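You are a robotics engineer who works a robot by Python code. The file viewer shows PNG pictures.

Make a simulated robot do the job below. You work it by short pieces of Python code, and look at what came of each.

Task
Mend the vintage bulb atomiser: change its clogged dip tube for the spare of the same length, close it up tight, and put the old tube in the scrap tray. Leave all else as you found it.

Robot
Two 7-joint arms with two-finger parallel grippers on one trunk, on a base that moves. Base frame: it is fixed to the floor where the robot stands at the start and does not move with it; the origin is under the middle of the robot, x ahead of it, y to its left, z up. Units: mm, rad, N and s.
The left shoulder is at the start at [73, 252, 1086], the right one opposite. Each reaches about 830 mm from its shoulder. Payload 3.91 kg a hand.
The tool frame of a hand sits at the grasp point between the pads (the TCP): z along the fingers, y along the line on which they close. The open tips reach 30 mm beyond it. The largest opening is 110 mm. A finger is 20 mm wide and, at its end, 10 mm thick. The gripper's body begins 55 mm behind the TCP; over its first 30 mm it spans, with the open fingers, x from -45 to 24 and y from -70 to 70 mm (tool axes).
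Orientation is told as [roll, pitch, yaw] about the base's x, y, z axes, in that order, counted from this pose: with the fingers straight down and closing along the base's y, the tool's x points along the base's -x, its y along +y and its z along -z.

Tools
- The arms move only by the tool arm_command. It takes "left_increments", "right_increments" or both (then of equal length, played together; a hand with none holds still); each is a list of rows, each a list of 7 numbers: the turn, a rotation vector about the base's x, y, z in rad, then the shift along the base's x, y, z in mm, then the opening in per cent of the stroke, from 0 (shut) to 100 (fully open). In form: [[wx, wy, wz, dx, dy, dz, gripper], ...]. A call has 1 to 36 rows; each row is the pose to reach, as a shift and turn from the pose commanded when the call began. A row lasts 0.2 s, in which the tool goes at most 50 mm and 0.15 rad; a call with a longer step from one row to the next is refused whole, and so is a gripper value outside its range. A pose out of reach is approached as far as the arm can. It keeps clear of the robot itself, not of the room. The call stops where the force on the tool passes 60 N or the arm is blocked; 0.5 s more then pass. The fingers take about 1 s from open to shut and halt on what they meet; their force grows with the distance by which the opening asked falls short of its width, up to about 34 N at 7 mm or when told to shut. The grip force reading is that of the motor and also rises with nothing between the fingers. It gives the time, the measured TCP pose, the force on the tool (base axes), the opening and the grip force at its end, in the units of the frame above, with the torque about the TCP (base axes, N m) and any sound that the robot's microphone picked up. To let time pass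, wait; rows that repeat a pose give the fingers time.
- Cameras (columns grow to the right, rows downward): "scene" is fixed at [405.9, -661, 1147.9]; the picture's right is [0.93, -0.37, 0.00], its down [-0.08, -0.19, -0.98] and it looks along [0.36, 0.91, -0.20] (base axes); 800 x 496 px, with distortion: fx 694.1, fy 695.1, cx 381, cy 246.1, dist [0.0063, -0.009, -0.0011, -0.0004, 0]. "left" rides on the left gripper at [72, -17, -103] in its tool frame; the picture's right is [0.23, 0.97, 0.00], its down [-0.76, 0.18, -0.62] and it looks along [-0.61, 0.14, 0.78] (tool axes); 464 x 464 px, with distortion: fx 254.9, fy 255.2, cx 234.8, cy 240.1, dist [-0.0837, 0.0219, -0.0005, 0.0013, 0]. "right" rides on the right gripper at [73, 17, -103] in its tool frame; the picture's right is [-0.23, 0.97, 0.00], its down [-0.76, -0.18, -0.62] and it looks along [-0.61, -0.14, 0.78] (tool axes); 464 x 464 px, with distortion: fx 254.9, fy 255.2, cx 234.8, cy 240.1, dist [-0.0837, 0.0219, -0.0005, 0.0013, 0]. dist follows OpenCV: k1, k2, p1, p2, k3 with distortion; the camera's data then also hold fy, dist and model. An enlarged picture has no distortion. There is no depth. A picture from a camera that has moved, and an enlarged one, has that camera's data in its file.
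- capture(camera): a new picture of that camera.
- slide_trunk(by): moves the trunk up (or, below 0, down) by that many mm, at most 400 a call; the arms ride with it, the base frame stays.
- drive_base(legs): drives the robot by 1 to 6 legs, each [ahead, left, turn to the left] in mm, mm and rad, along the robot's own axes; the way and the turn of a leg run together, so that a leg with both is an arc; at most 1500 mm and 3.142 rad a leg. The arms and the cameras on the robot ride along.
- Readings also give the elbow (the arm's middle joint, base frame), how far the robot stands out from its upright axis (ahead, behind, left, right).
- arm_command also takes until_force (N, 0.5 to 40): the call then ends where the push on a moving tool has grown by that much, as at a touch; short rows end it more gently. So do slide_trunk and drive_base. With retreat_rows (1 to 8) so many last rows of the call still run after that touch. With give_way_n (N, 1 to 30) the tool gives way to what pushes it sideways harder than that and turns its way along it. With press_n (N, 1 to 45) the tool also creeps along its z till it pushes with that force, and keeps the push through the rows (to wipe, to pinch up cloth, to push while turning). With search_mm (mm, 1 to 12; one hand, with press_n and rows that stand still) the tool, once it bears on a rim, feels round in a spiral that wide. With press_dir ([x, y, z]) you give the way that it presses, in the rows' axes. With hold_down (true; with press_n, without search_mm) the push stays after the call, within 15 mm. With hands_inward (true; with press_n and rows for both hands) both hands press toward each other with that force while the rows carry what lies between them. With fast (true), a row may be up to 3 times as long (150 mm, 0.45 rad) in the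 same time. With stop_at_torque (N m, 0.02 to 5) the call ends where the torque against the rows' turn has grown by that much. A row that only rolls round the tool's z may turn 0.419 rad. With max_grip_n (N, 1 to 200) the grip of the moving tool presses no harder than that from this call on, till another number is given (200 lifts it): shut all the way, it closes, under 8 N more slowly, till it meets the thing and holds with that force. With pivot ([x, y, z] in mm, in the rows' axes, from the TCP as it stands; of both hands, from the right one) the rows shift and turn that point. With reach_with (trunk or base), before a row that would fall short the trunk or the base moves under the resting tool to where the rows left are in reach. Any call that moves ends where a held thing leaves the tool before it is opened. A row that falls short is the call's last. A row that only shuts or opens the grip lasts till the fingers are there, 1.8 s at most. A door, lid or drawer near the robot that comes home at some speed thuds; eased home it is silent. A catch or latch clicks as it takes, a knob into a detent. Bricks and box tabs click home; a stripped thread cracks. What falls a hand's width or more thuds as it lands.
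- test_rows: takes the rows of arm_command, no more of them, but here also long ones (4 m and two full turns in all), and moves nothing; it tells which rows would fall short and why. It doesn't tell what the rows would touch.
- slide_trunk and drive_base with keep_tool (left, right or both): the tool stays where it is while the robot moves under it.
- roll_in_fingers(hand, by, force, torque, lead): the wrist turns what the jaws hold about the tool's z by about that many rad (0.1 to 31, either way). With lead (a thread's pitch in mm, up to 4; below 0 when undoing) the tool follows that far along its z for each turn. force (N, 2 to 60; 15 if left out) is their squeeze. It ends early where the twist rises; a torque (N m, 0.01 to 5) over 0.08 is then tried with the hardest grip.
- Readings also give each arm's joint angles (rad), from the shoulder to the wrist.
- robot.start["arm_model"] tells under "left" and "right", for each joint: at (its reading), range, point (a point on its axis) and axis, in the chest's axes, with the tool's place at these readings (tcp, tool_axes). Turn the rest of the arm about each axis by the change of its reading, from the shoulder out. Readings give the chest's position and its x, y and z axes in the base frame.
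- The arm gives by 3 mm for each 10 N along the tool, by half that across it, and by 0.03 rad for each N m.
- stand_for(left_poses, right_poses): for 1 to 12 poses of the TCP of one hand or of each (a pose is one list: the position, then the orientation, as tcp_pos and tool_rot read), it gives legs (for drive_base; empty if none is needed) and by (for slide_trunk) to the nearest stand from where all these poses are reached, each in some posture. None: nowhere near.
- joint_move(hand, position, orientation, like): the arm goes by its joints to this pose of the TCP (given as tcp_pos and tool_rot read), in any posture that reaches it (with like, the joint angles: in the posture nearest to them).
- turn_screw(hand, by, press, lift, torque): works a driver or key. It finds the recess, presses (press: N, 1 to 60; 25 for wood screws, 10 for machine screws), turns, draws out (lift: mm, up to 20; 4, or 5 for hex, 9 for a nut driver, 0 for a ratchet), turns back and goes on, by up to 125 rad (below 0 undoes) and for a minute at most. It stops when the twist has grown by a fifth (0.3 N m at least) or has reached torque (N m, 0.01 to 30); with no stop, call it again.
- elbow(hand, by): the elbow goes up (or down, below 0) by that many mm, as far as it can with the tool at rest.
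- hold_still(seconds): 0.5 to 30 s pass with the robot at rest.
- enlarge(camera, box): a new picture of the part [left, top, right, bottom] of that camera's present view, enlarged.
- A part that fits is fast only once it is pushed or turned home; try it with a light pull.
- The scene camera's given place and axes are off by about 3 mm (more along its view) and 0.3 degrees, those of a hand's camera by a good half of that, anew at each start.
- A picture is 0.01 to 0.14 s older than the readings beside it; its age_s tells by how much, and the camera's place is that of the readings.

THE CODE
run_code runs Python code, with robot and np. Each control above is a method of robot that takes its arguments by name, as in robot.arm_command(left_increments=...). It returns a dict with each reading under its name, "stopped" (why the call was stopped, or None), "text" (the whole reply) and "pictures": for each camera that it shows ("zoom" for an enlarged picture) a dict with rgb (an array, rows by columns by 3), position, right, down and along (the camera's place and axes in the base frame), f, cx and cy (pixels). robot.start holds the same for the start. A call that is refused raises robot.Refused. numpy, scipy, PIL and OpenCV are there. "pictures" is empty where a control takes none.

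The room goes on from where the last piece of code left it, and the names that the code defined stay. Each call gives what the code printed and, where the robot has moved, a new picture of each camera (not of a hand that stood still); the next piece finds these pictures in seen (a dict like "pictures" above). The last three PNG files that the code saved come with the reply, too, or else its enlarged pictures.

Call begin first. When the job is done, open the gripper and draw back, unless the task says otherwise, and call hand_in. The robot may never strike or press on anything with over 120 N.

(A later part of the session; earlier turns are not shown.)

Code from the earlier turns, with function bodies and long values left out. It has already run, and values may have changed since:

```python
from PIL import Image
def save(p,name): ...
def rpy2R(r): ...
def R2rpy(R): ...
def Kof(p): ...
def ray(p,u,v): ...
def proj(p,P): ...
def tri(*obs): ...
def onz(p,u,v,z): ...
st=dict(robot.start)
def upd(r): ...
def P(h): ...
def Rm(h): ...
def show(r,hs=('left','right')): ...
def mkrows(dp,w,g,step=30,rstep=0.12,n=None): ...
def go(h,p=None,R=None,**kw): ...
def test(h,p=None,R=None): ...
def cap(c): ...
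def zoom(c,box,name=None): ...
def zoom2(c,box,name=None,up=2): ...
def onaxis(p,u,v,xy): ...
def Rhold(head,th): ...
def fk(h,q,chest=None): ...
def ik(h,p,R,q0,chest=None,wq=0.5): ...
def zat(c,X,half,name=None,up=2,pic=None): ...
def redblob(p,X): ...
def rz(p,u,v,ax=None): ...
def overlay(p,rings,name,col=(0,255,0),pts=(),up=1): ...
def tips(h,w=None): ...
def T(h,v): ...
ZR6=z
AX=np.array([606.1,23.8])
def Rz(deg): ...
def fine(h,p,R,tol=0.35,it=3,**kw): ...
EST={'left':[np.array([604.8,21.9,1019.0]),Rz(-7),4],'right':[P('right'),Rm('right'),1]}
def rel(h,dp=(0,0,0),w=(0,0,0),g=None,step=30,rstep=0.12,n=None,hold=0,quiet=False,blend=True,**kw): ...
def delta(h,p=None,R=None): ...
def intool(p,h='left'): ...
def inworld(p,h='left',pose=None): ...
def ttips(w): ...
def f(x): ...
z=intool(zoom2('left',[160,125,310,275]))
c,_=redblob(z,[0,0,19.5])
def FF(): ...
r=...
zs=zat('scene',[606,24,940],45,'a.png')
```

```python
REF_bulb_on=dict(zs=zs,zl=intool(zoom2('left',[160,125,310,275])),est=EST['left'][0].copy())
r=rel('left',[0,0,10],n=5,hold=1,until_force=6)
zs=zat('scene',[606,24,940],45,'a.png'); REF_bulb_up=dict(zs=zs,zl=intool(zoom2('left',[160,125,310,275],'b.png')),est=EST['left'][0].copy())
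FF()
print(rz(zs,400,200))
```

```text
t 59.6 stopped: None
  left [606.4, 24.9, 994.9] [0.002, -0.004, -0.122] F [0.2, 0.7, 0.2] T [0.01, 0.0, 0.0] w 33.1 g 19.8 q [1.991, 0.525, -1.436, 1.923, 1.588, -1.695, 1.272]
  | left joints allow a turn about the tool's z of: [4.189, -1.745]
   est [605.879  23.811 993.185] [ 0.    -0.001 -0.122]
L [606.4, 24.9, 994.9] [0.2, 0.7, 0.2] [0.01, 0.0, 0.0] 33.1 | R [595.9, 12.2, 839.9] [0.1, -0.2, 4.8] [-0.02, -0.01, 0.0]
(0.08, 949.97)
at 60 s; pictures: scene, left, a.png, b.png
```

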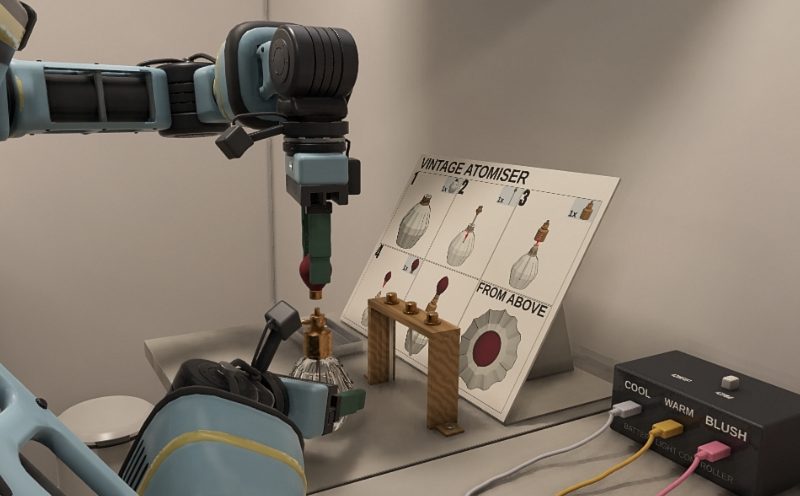

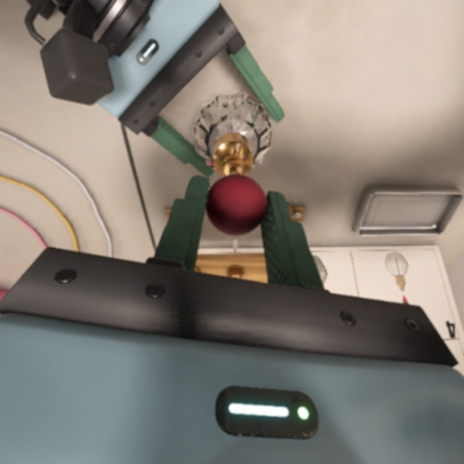

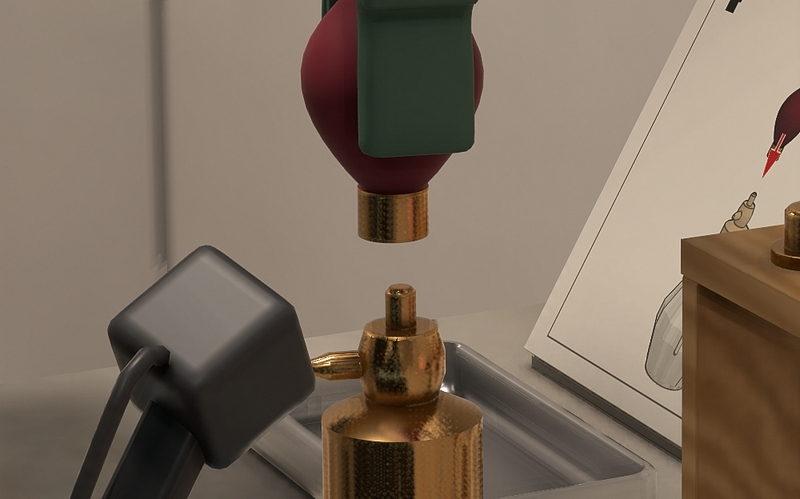

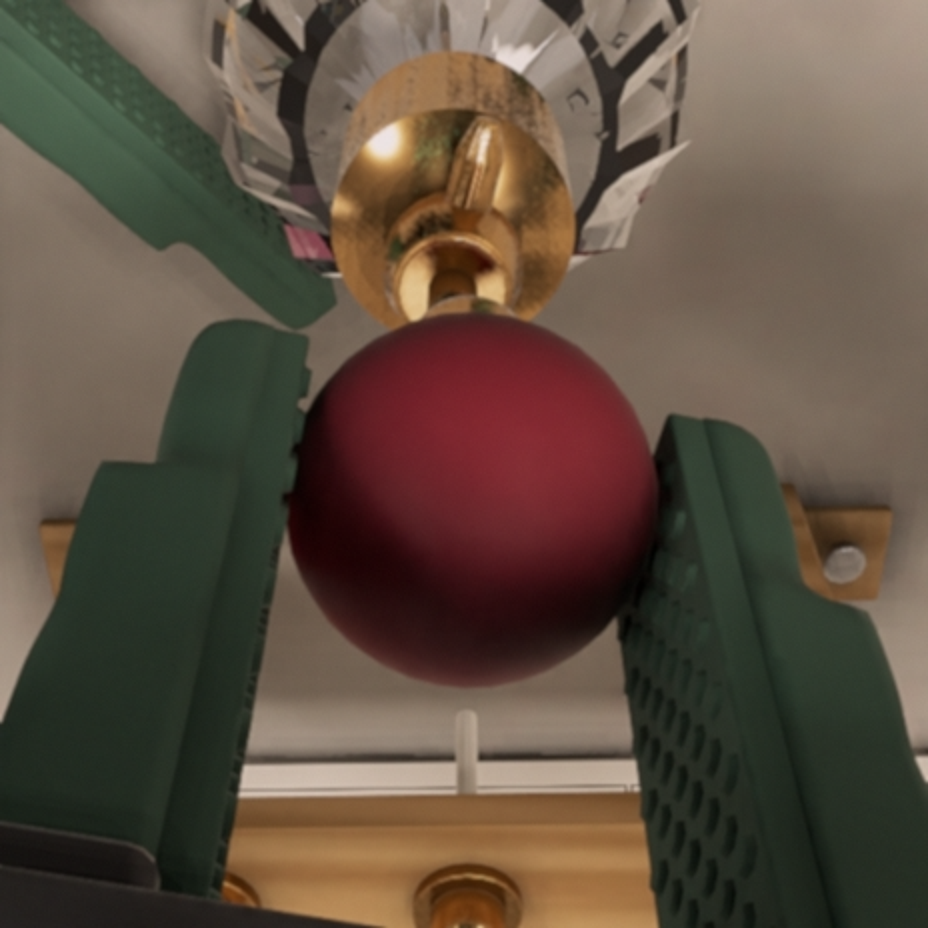

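```python
BULB=np.array([550,195.])
r=go('left',[606,60,1005],Rz(-7),quiet=True)
r=go('left',[*BULB,1000],Rz(-7),quiet=True)
r=go('left',[*BULB,866],Rz(-7),step=20,hold=1)
r=rel('left',[0,0,-18],n=12,until_force=2.5)
zs=zat('scene',[*BULB,830],35,'a.png')
```

```text
t 63.7 stopped: None
  left [549.8, 195.2, 866.3] [0.002, -0.004, -0.122] F [-0.3, -1.2, 0.3] T [-0.03, -0.01, 0.01] w 33.1 g 19.3 q [1.714, 1.084, -1.552, 2.203, 1.307, -1.457, 1.007]
  | left joints allow a turn about the tool's z of: [4.014, -1.92]
   est [549.933 195.067 866.1  ] [ 0.001 -0.001 -0.122]
t 66.5 stopped: stopped in row 11 (left hand): the force on the tool changed by as much as was asked; the commanded pose now lies on the row's line, as far along as the tool got
  left [549.7, 195.6, 851.6] [0.002, -0.004, -0.122] F [-0.3, -0.7, -1.0] T [0.01, -0.03, 0.03] w 33.1 g 19.0 q [1.684, 1.075, -1.564, 2.185, 1.274, -1.435, 1.005]
  | left joints allow a turn about the tool's z of: [4.014, -1.92]
  | stopped in row 11 (left hand): the force on the tool changed by as much as was asked; the commanded pose now lies on the row's line, as far along as the tool got
   est [549.7 195.6 851.6] [ 0.002 -0.004 -0.122]
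at 67 s; pictures: scene, left, a.png
```

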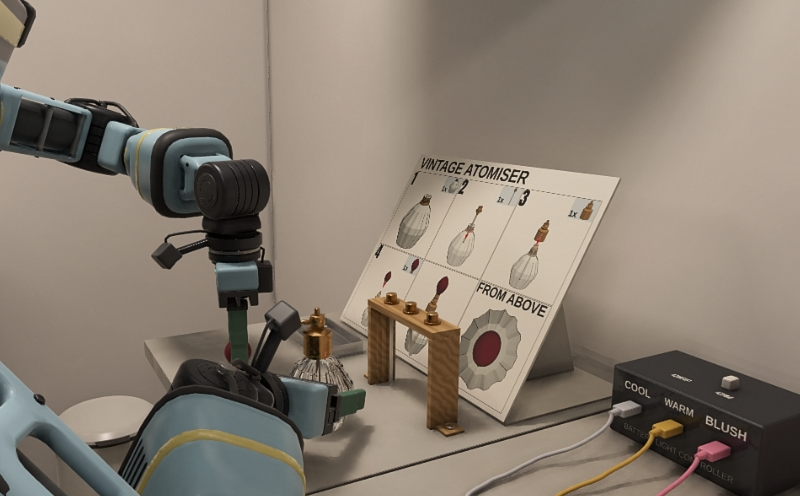

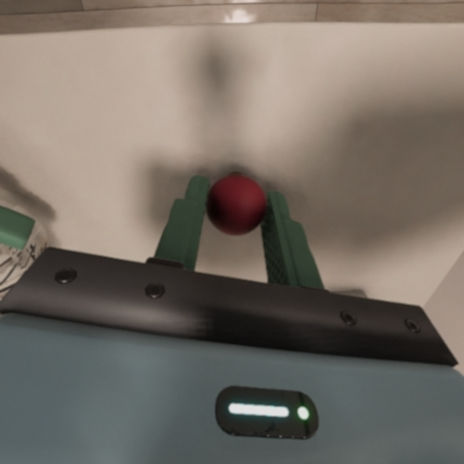

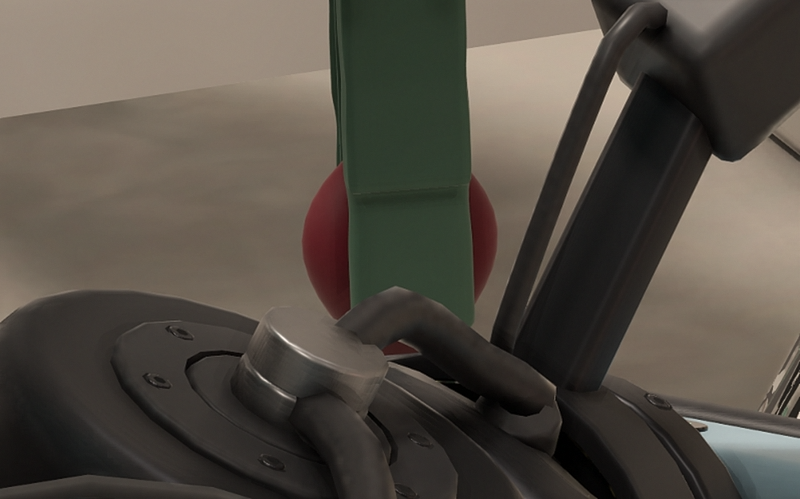

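```python
r=rel('left',[0,0,-0.5],n=1,hold=3,blend=False)
r=rel('left',g=0,n=1,hold=3,max_grip_n=4,blend=False,quiet=True);FF()
for g in(33,38,48):
    r=rel('left',g=g,n=1,hold=1,blend=False,quiet=True);FF()
BULB_pose=(EST['left'][0].copy(),EST['left'][1].copy())
z=intool(zoom2('left',[160,125,310,275],'a.png')); c,_=redblob(z,[0,0,19.5]); print(c,redblob(REF_bulb_up['zl'],[0,0,19.5])[0])
```

```text
t 67.4 stopped: None
  left [549.9, 195.5, 851.6] [0.002, -0.004, -0.122] F [0.9, 0.2, 0.5] T [-0.02, -0.02, -0.01] w 33.1 g 19.2 q [1.684, 1.073, -1.564, 2.183, 1.274, -1.433, 1.005]
  | left joints allow a turn about the tool's z of: [4.014, -1.92]
   est [549.7 195.6 851.1] [ 0.002 -0.004 -0.122]
L [549.8, 195.5, 851.6] [0.0, -0.3, 2.6] [0.01, -0.03, -0.04] 33.8 | R [595.8, 12.1, 839.9] [-1.2, 0.0, 0.6] [0.08, -0.05, 0.02]
L [551.4, 195.2, 851.6] [-0.5, 0.5, 0.2] [-0.02, 0.04, 0.0] 36.0 | R [595.8, 12.1, 839.9] [0.8, 0.8, -0.1] [0.05, -0.05, -0.03]
L [551.4, 195.2, 851.6] [-0.2, -0.6, 0.2] [0.01, -0.02, 0.0] 41.8 | R [595.8, 12.1, 839.9] [-0.1, 0.2, -0.1] [0.07, -0.02, 0.03]
L [551.4, 195.2, 851.6] [1.1, 0.0, -0.5] [-0.05, -0.03, -0.04] 53.0 | R [595.8, 12.1, 839.9] [-0.9, 0.3, 0.0] [0.05, -0.03, 0.0]
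(475.65800425651526, 498.5848917801068) (470.1857254917769, 492.8814360173413)
at 71 s; pictures: scene, left, a.png
```

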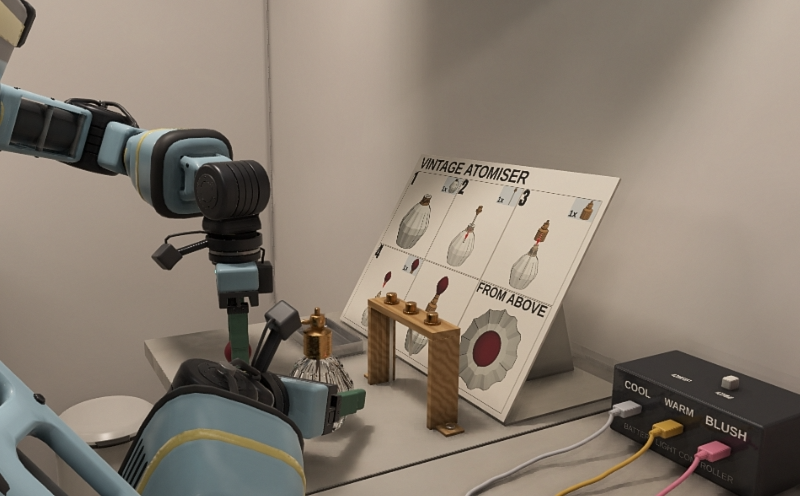

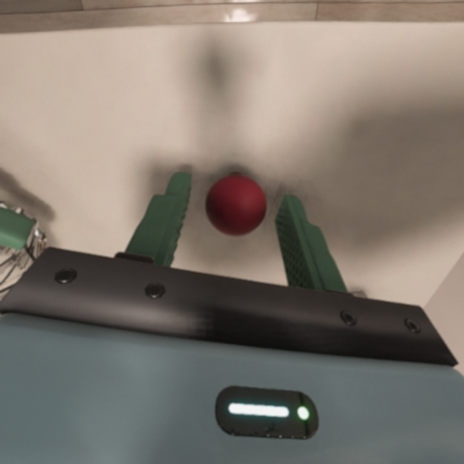

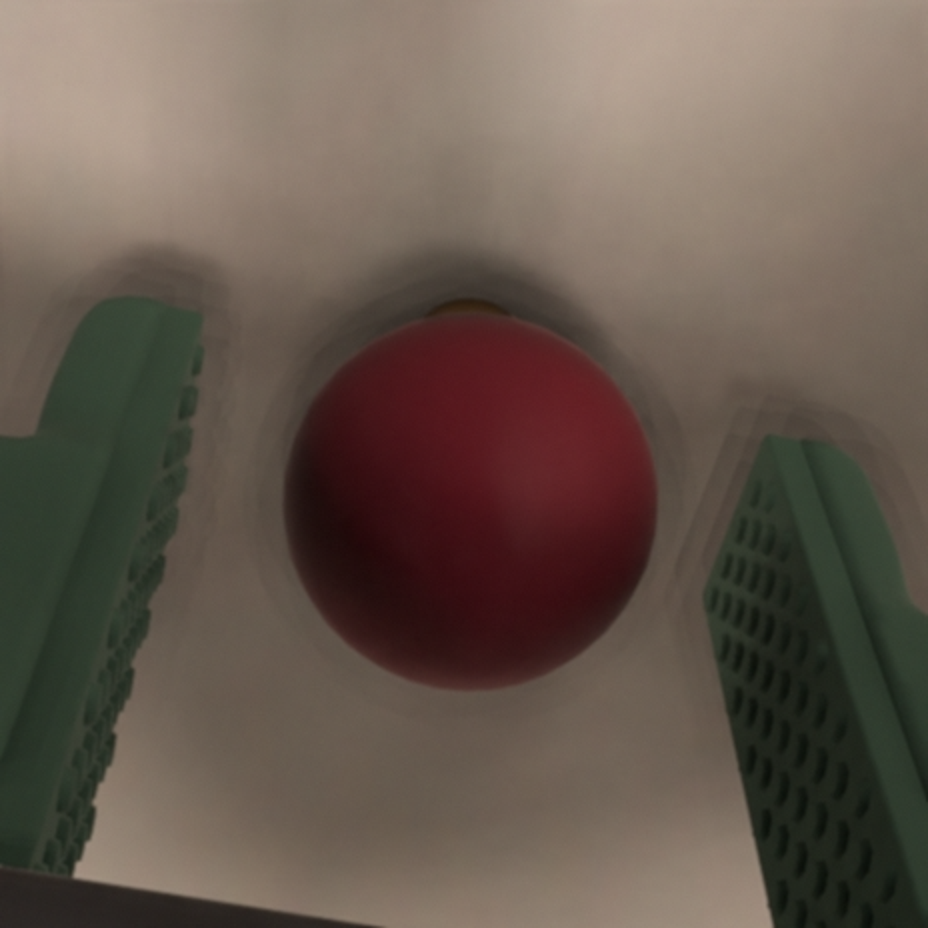

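```python
BULB_ref=z
r=rel('left',[0,0,140],step=20,quiet=True)
r=go('left',[605.6,23.6,985],Rz(-9),step=25,hold=1)
rows=mkrows([0,0,0],[0,0,-np.pi],48,n=8)+[[0,0,-np.pi,0,0,-33,48],[0,0,-np.pi,0,0,-66,48]]+[[0,0,-np.pi*(1-(i+1)/8),0,0,-66,48] for i in range(8)]
print(robot.test_rows(left_increments=[[float(x) for x in r_] for r_ in rows])['text'])
```

```text
t 75.0 stopped: None
  left [605.8, 23.0, 984.7] [0.0, 0.005, -0.154] F [-0.2, -0.2, -0.2] T [-0.02, 0.02, -0.01] w 53.0 g 0.0 q [1.955, 0.518, -1.429, 1.918, 1.564, -1.696, 1.237]
  | left joints allow a turn about the tool's z of: [4.189, -1.745]
   est [605.667  23.4   984.9  ] [-0.     0.002 -0.156]
every row is in reach
at 75 s; pictures: scene, left
```

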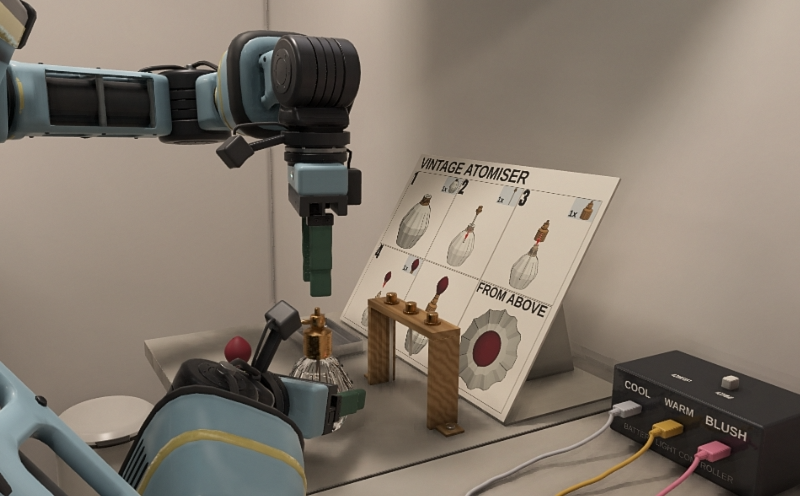

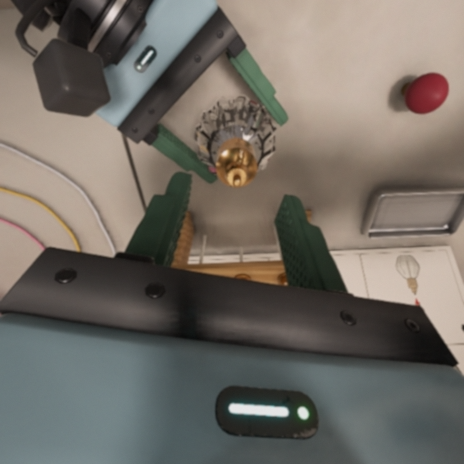

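```python
print('right cam top',onaxis(seen['scene'],281,300,ZR6['position'][:2]+np.array([10,10])))
r=go('left',[605.6,23.6,942],Rz(-9),step=10,hold=1,until_force=5)
VZ=[]
def snap(box=[185,125,295,235],name=None): return intool(zoom2('left',box,name))
VZ.append((snap(),EST['left'][0].copy(),EST['left'][1].copy()))
for i in range(2):
    r=rel('left',w=[0,0,-np.pi/2],rstep=0.14,hold=1)
    VZ.append((snap(),EST['left'][0].copy(),EST['left'][1].copy()))
for (z,p,R),nm in zip(VZ,'abc'):
    overlay(z,[(0,0,p[2]-906.3,15.5),(0,0,p[2]-880.5,15.5),(0,0,p[2]-924,6.5),(0,0,p[2]-932,2.9)],nm+'.png')
```

```text
right cam top [547.728 -58.53  969.786]
t 77.1 stopped: None
  left [604.4, 22.5, 941.7] [0.0, 0.005, -0.166] F [-0.1, -0.4, 0.8] T [-0.03, 0.02, 0.0] w 53.0 g 0.1 q [1.895, 0.522, -1.492, 1.918, 1.485, -1.627, 1.222]
  | left joints allow a turn about the tool's z of: [4.189, -1.745]
   est [605.3    23.325 941.925] [ 0.     0.001 -0.159]
t 79.9 stopped: None
  left [605.7, 22.5, 942.8] [-0.005, 0.0, -1.741] F [0.5, -0.2, 0.5] T [0.03, -0.03, -0.01] w 53.0 g 0.1 q [1.915, 0.524, -1.52, 1.916, 1.497, -1.604, -0.354]
  | left joints allow a turn about the tool's z of: [2.618, -3.316]
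   est [605.38  23.16 942.1 ] [-0.001  0.001 -1.732]
t 82.6 stopped: None
  left [605.2, 20.7, 943.4] [-0.008, -0.001, 2.975] F [-0.5, -0.8, -0.3] T [-0.01, 0.01, 0.02] w 53.0 g 0.0 q [1.95, 0.52, -1.55, 1.918, 1.511, -1.585, -1.915]
  | left joints allow a turn about the tool's z of: [1.047, -4.887]
   est [605.35   22.75  942.317] [-0.002  0.001  2.979]
at 83 s; pictures: scene, left, a.png, b.png, c.png
```

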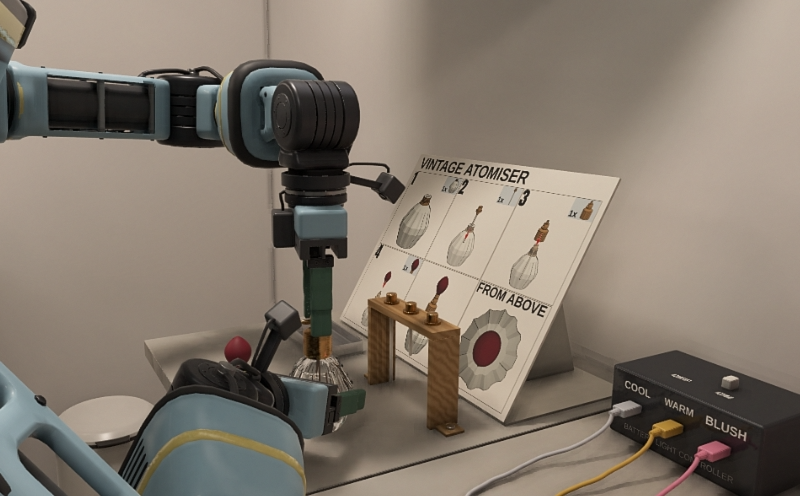

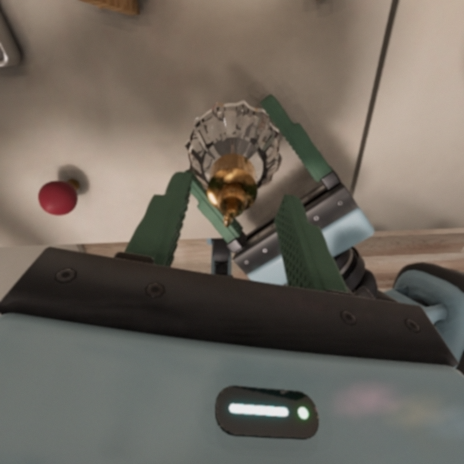

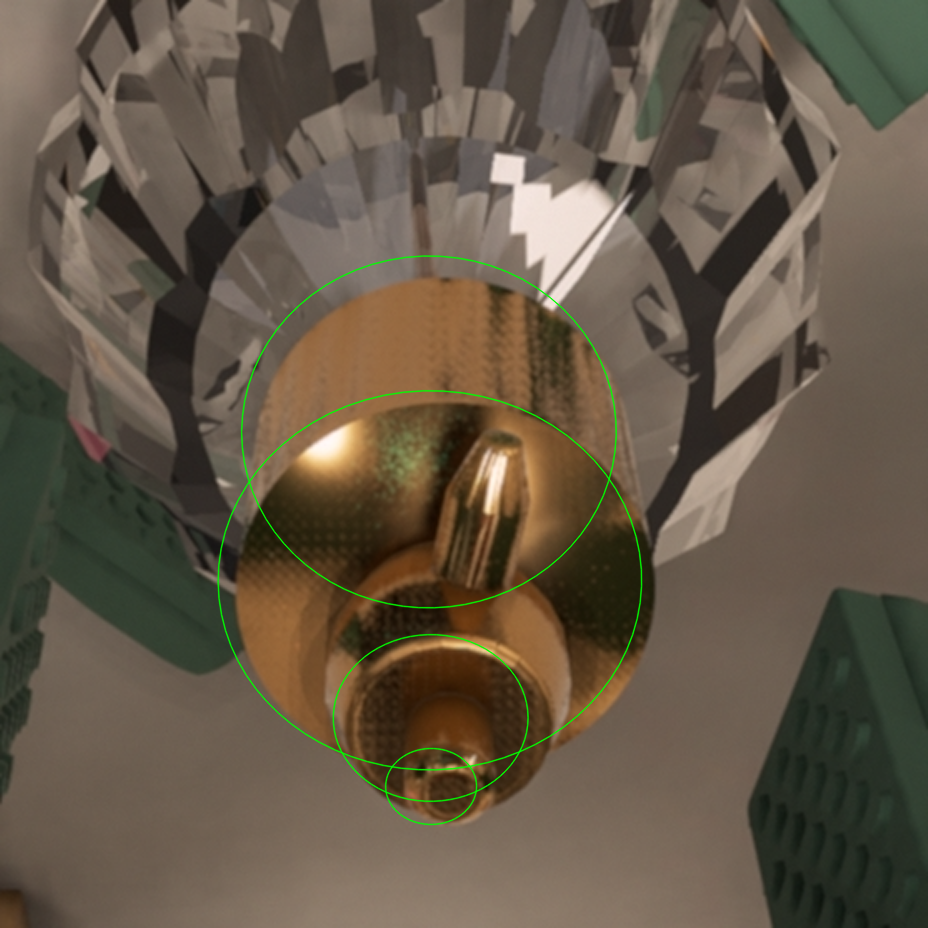

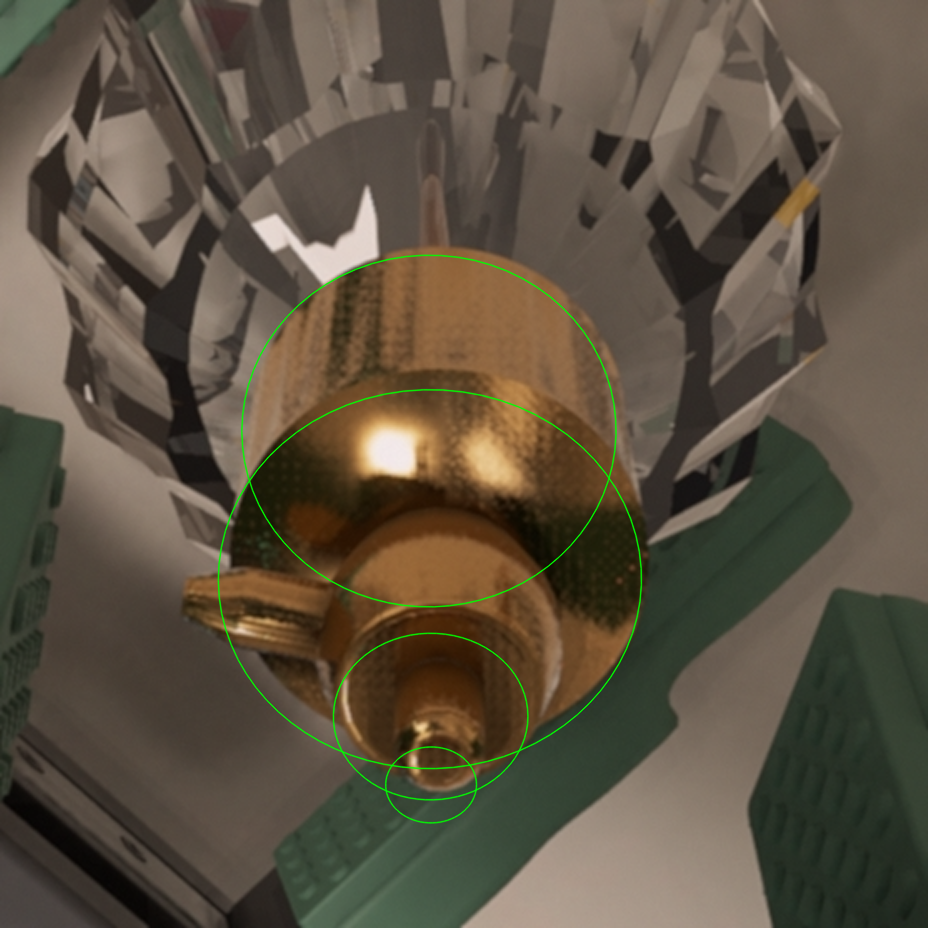

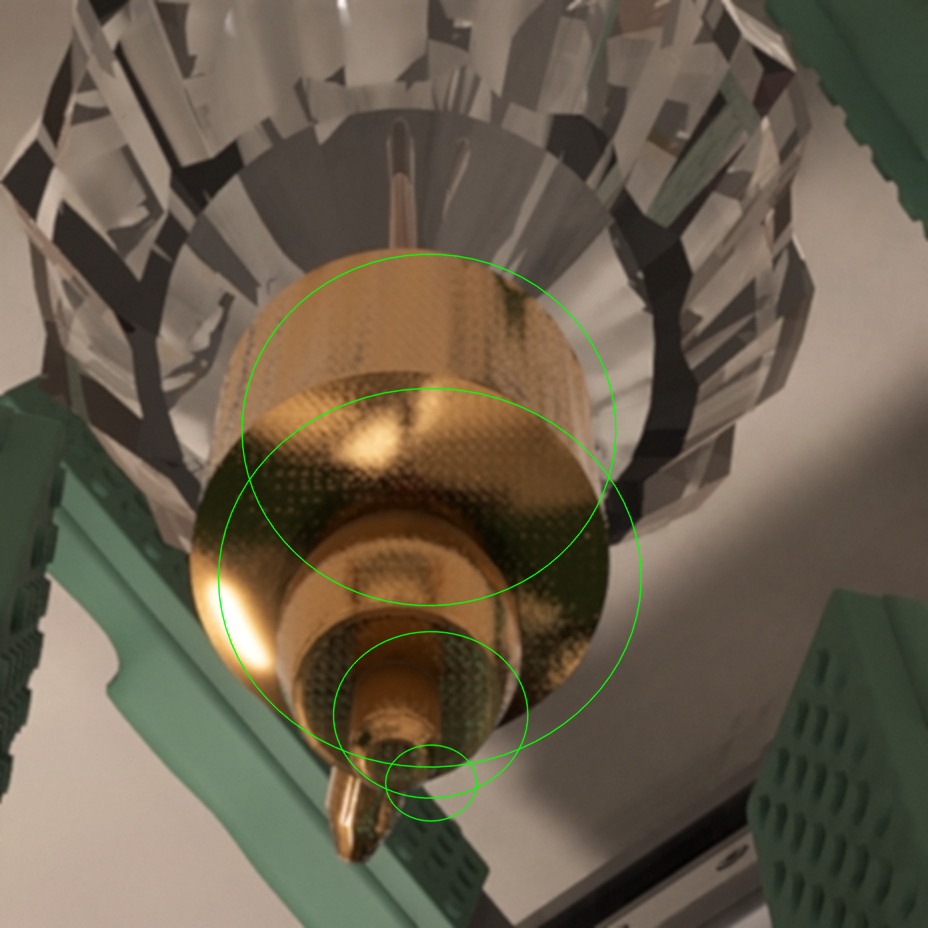

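```python
CC=EST['left'][0][:2]+[1.2,1.8]; print(CC)
r=go('left',[*CC,917.5],Rz(-189),step=6,hold=1,until_force=5)
z=snap([185,150,295,260]); overlay(z,[(0,0,EST['left'][0][2]-906.3,15.4),(0,0,EST['left'][0][2]-880.5,15.4)],'a.png')
r=rel('left',g=34,n=1,quiet=True)
r=rel('left',g=0,n=1,hold=4,max_grip_n=10,blend=False); FF()
zs=zat('scene',[606,24,905],40,'b.png')
```

```text
[606.55  24.55]
t 84.0 stopped: None
  left [605.3, 23.2, 917.3] [0.002, -0.004, 2.985] F [-0.4, -0.2, -0.7] T [-0.02, 0.04, 0.01] w 53.0 g 0.1 q [1.902, 0.531, -1.573, 1.915, 1.464, -1.548, -1.913]
  | left joints allow a turn about the tool's z of: [1.047, -5.061]
   est [606.342  24.325 917.467] [ 0.    -0.001  2.985]
t 87.2 stopped: None
  left [605.3, 22.9, 917.3] [0.002, -0.004, 2.985] F [-0.1, -0.5, 0.0] T [0.05, -0.02, -0.02] w 30.5 g 9.6 q [1.902, 0.529, -1.573, 1.915, 1.464, -1.548, -1.913]
  | left joints allow a turn about the tool's z of: [1.047, -5.061]
   est [606.168  24.121 917.439] [ 0.    -0.001  2.985]
L [605.3, 22.9, 917.3] [-0.1, -0.5, 0.0] [0.05, -0.02, -0.02] 30.5 | R [595.8, 12.1, 839.9] [-0.5, 0.0, -0.7] [0.06, -0.06, 0.02]
at 87 s; pictures: scene, left, a.png, b.png
```

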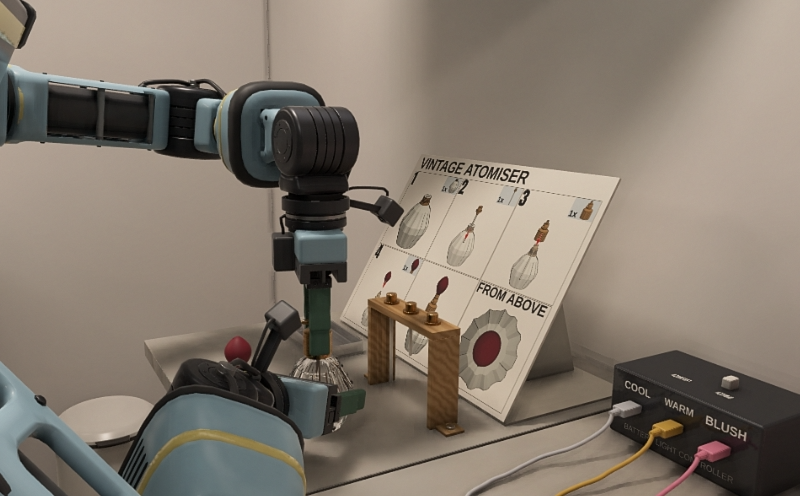

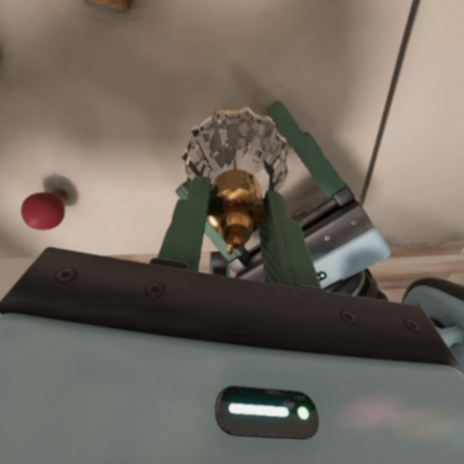

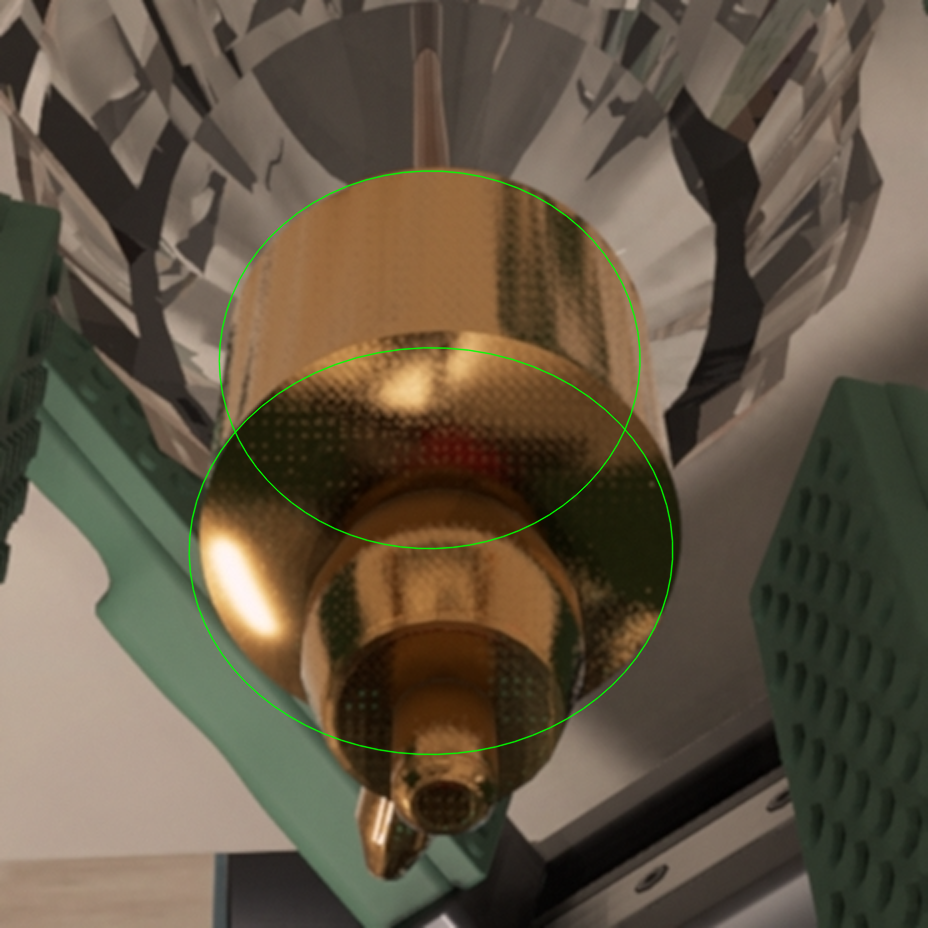

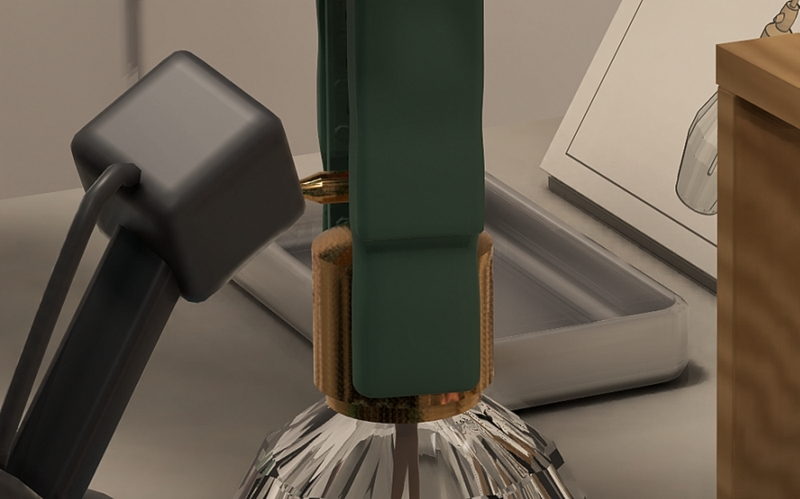

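```python
r=rel('left',g=0,n=1,hold=3,max_grip_n=200,blend=False,quiet=True); FF()
REF_tight=zoom2('right',[110,0,330,220])
REF_tight_s=zs
turned=0
for i in range(6):
    r=rel('left',[0,0,0.03],[0,0,0.08],n=2,hold=2,blend=False,quiet=True); turned+=0.08; print(round(turned,2),st['left_tool_rot'],st['right_tool_rot'],end=' ');FF()
    if r['stopped'] or abs(st['left_wrist_torque'][2])>1.3: break
z=zoom2('right',[110,0,330,220])
Image.fromarray(np.hstack([REF_tight['rgb'],z['rgb']]).astype(np.uint8)).save('a.png')
```

```text
L [605.4, 23.0, 917.3] [0.6, -0.2, -0.2] [0.02, -0.02, -0.01] 29.9 | R [595.8, 12.1, 840.0] [0.2, 0.6, -0.6] [0.04, -0.01, -0.02]
0.08 [0.001, -0.004, 3.055] [-0.013, 1.274, -2.359] L [605.6, 23.3, 917.4] [-1.7, -1.9, 0.2] [-0.06, 0.08, -0.2] 29.9 | R [596.0, 12.4, 840.0] [0.7, 1.0, 0.1] [0.05, 0.06, 0.24]
0.16 [0.003, -0.008, 3.132] [-0.013, 1.275, -2.359] L [605.8, 23.3, 917.5] [-1.9, -1.8, 0.8] [-0.02, 0.09, -0.22] 29.9 | R [596.0, 12.4, 840.1] [1.7, 1.3, 0.6] [-0.03, 0.07, 0.25]
0.24 [0.002, -0.004, -3.066] [-0.012, 1.276, -2.36] L [605.7, 24.1, 917.5] [-3.0, -1.3, 0.5] [-0.04, 0.18, -0.18] 29.9 | R [596.4, 12.3, 840.0] [1.9, 1.1, 0.9] [0.02, 0.02, 0.18]
0.32 [0.003, -0.003, -2.979] [-0.01, 1.276, -2.36] L [605.5, 24.1, 917.5] [-1.3, -0.1, 0.4] [0.03, 0.01, -0.11] 29.9 | R [596.3, 12.3, 840.0] [1.7, 1.1, 0.1] [0.0, -0.06, 0.15]
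0.4 [0.001, -0.005, -2.903] [-0.012, 1.276, -2.362] L [605.3, 24.0, 917.5] [-0.8, -0.7, 0.4] [-0.03, 0.0, -0.1] 29.9 | R [596.0, 12.3, 840.0] [0.9, 0.9, -0.2] [0.05, 0.01, 0.11]
0.48 [0.001, -0.001, -2.822] [-0.011, 1.276, -2.365] L [605.4, 23.9, 917.5] [-1.2, -0.1, -0.4] [-0.09, 0.04, -0.03] 29.9 | R [596.1, 12.3, 840.0] [1.1, 0.2, 2.0] [0.09, 0.01, 0.03]
at 94 s; pictures: scene, left, a.png
```

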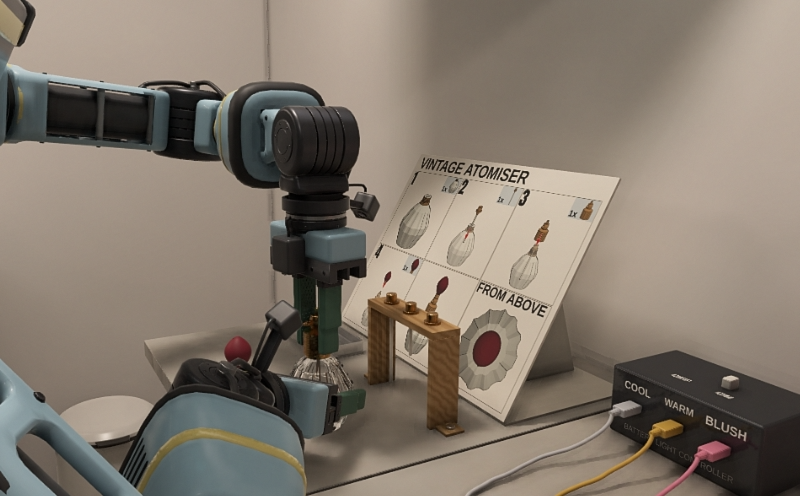

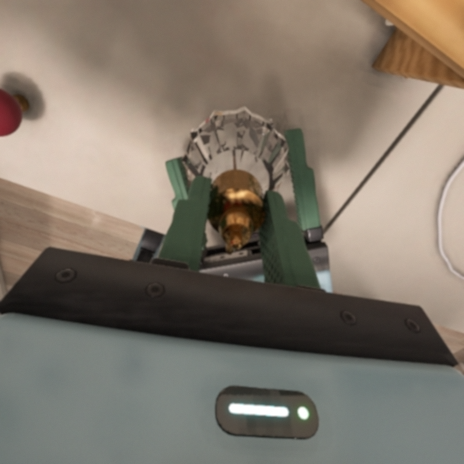

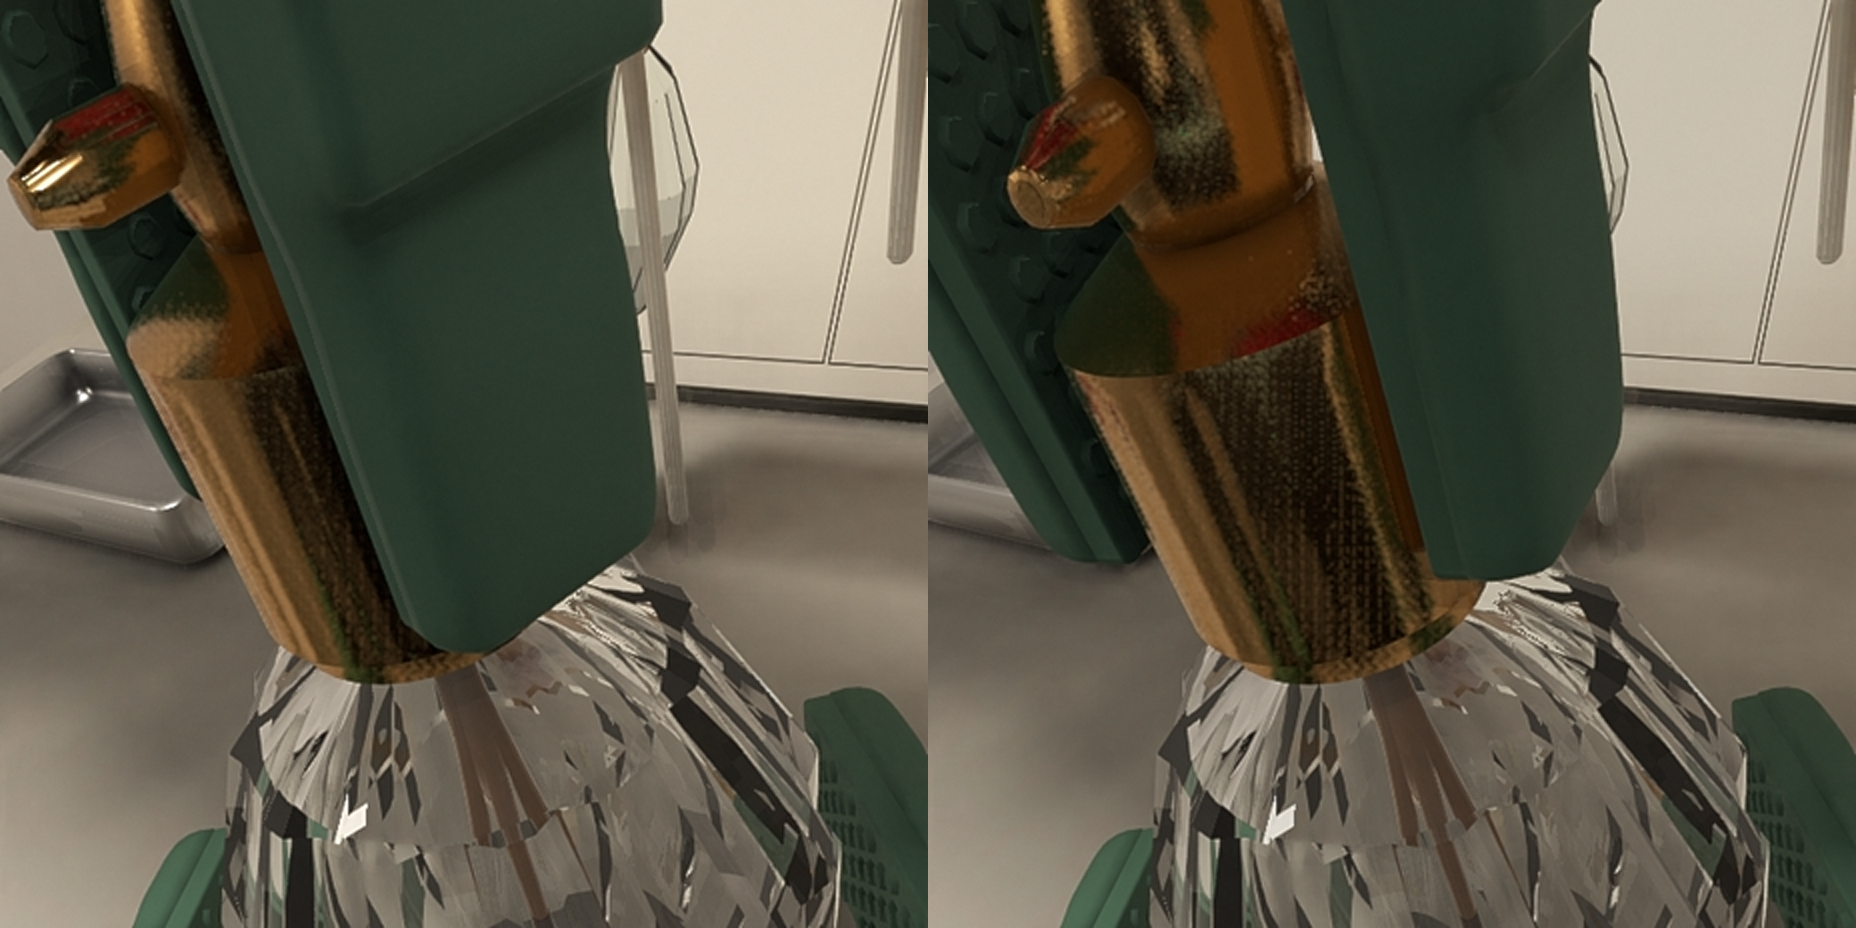

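```python
rem=np.pi-0.48
for i in range(3):
    r=rel('left',[0,0,0.42*rem/3],[0,0,rem/3],rstep=0.12,hold=2,blend=False,quiet=True,stop_at_torque=0.6); turned+=rem/3; print(round(turned,2),st['left_tool_rot'],end=' ');FF()
    if r['stopped']: break
z=zoom2('right',[110,0,330,220],'a.png'); zs=zat('scene',[606,24,905],40,'b.png')
```

```text
1.37 [0.0, -0.006, -1.928] L [606.6, 25.3, 917.4] [-1.2, -3.0, -0.5] [-0.07, 0.06, -0.02] 29.9 | R [595.1, 13.0, 840.4] [1.2, 4.0, 0.1] [-0.11, 0.03, 0.06]
2.25 [-0.002, 0.001, -1.041] L [605.0, 23.2, 917.0] [-2.0, -2.7, -0.8] [-0.12, 0.09, -0.01] 29.9 | R [595.1, 12.6, 840.2] [0.3, 2.5, 0.6] [0.0, -0.12, 0.02]
3.14 [-0.007, 0.005, -0.15] L [607.1, 23.8, 918.8] [-1.1, -2.7, -0.6] [-0.13, 0.02, -0.04] 29.9 | R [595.1, 12.6, 840.4] [-0.1, 1.9, 1.4] [-0.08, 0.02, 0.04]
at 100 s; pictures: scene, left, a.png, b.png
```

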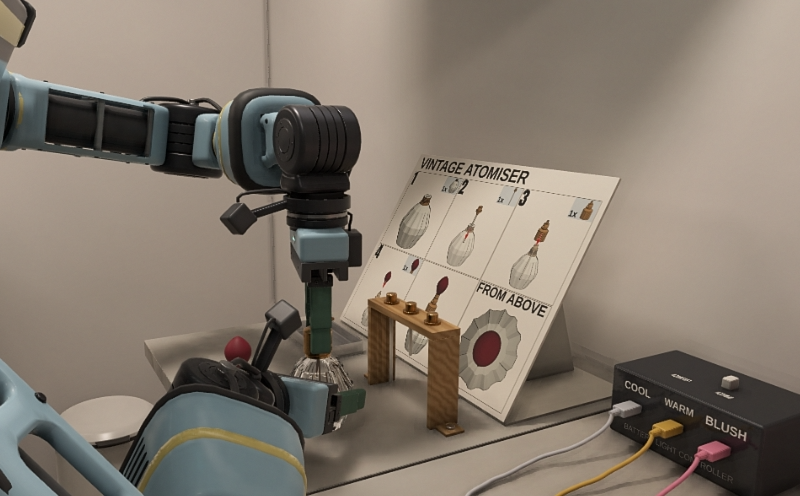

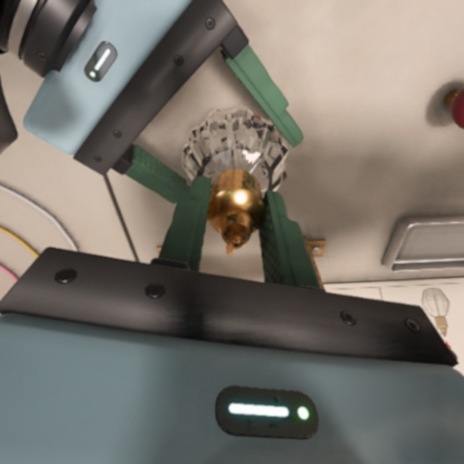

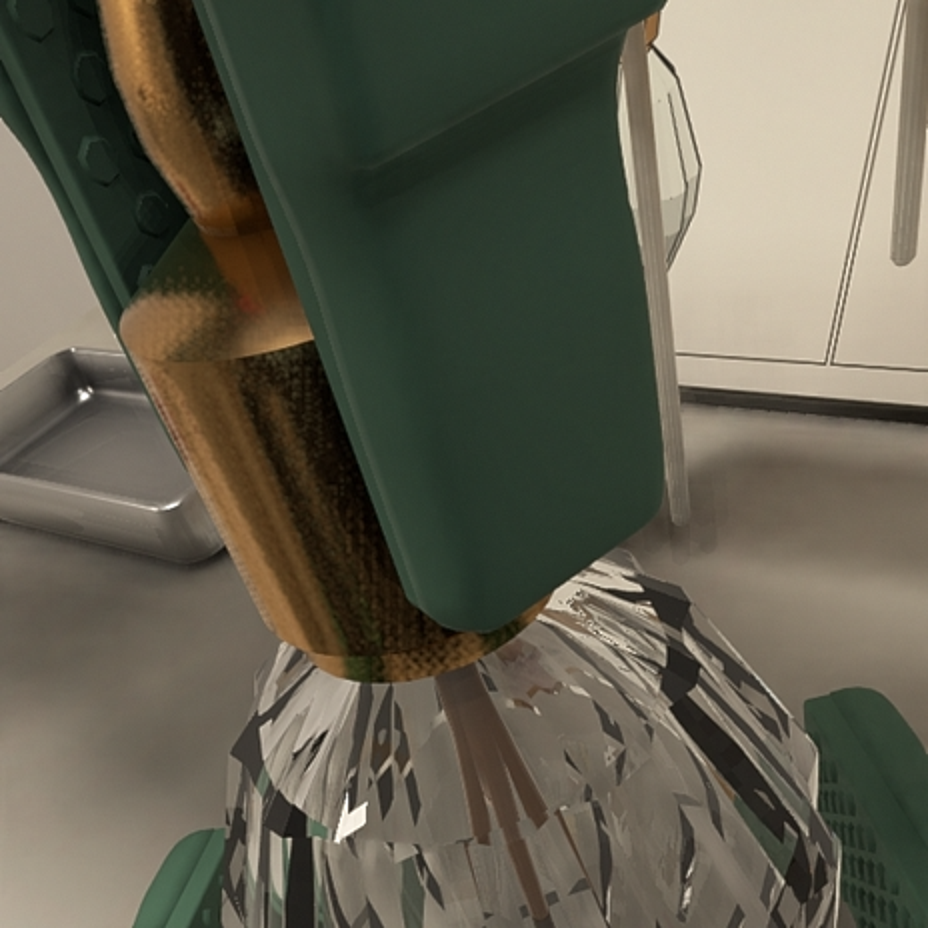

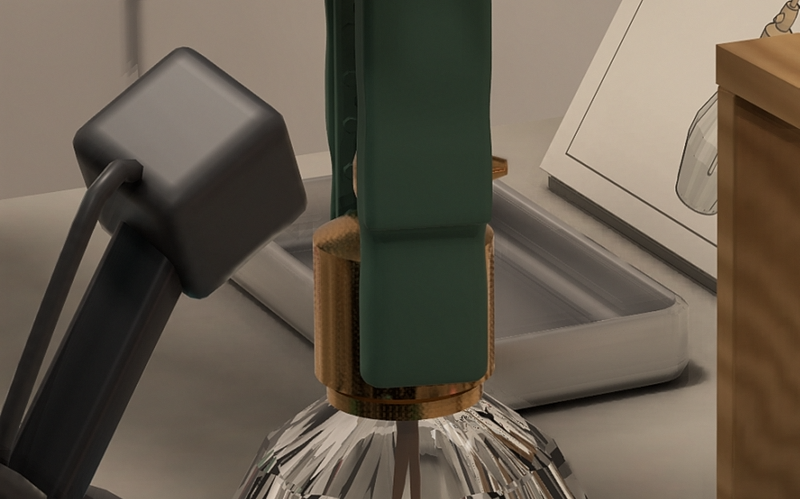

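```python
def meanF(h='left',s=0.6):
    r=upd(robot.hold_still(seconds=s)); return np.array(r[h+'_contact_force'])
def stroke_undo(shift=(0,0,0)):
    global turned
    rel('left',g=46,n=1,hold=1,blend=False,quiet=True)
    rel('left',shift,[0,0,-np.pi],rstep=0.14,hold=1,blend=False,quiet=True)
    rel('left',g=0,n=1,hold=4,max_grip_n=20,blend=False,quiet=True); print('grip',end=' ');FF()
    for i in range(2):
        r=rel('left',[0,0,0.72],[0,0,np.pi/2],rstep=0.12,hold=2,blend=False,quiet=True,stop_at_torque=0.5); turned+=np.pi/2; print(round(turned,2),end=' ');FF()
        if r['stopped']: return None
    rel('left',[0,0,1.5],n=2,hold=4,blend=False,quiet=True); f=st['left_contact_force'][2]; print('pull',end=' ');FF()
    rel('left',[0,0,-1.5],n=2,hold=1,blend=False,quiet=True)
    return f
f=stroke_undo((-0.5,-0.7,0))
if f is not None and f<-2: f=stroke_undo()
print(EST['left'][0])
z=zoom2('right',[110,0,330,220],'a.png'); zs=zat('scene',[606,24,905],40,'b.png')
```

```text
grip L [606.2, 23.8, 919.1] [-0.5, 0.4, 1.0] [-0.02, -0.01, 0.03] 30.4 | R [595.8, 13.1, 838.6] [-0.2, 0.6, -0.1] [0.08, -0.1, 0.0]
4.71 L [606.3, 23.6, 919.5] [0.5, -0.3, -0.1] [-0.03, 0.03, -0.02] 30.4 | R [595.8, 13.0, 838.6] [1.1, 0.7, 0.4] [0.05, -0.06, 0.02]
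6.28 L [606.1, 23.2, 920.2] [0.2, -0.2, 0.2] [-0.02, -0.03, -0.03] 30.4 | R [595.8, 13.0, 838.6] [0.8, 0.7, 0.4] [0.07, -0.03, 0.02]
pull L [605.9, 22.7, 920.7] [0.5, 3.0, -4.9] [0.03, -0.02, -0.02] 30.4 | R [595.7, 12.9, 839.6] [0.2, -0.5, 1.2] [0.12, -0.01, -0.03]
grip L [606.1, 23.0, 919.7] [-0.1, 0.1, -0.7] [-0.03, -0.01, 0.03] 30.2 | R [595.8, 13.1, 839.2] [0.3, -0.7, -0.6] [-0.04, -0.06, -0.04]
7.85 L [606.6, 25.4, 920.6] [0.1, 0.4, -0.3] [-0.01, 0.02, -0.05] 30.2 | R [595.7, 13.0, 839.2] [0.4, -1.5, 0.1] [0.05, 0.02, -0.01]
9.42 L [605.7, 23.0, 920.6] [-0.3, 0.2, -0.8] [-0.03, -0.03, 0.0] 30.2 | R [596.1, 13.4, 839.7] [-0.2, 0.9, 0.5] [-0.02, 0.05, 0.0]
pull L [605.6, 23.1, 921.1] [-0.7, 0.3, -6.3] [0.0, -0.03, -0.02] 30.2 | R [595.0, 13.2, 839.9] [1.0, 0.7, 3.2] [-0.01, 0.05, -0.01]
[605.668  23.421 921.617]
at 134 s; pictures: scene, a.png, b.png
```

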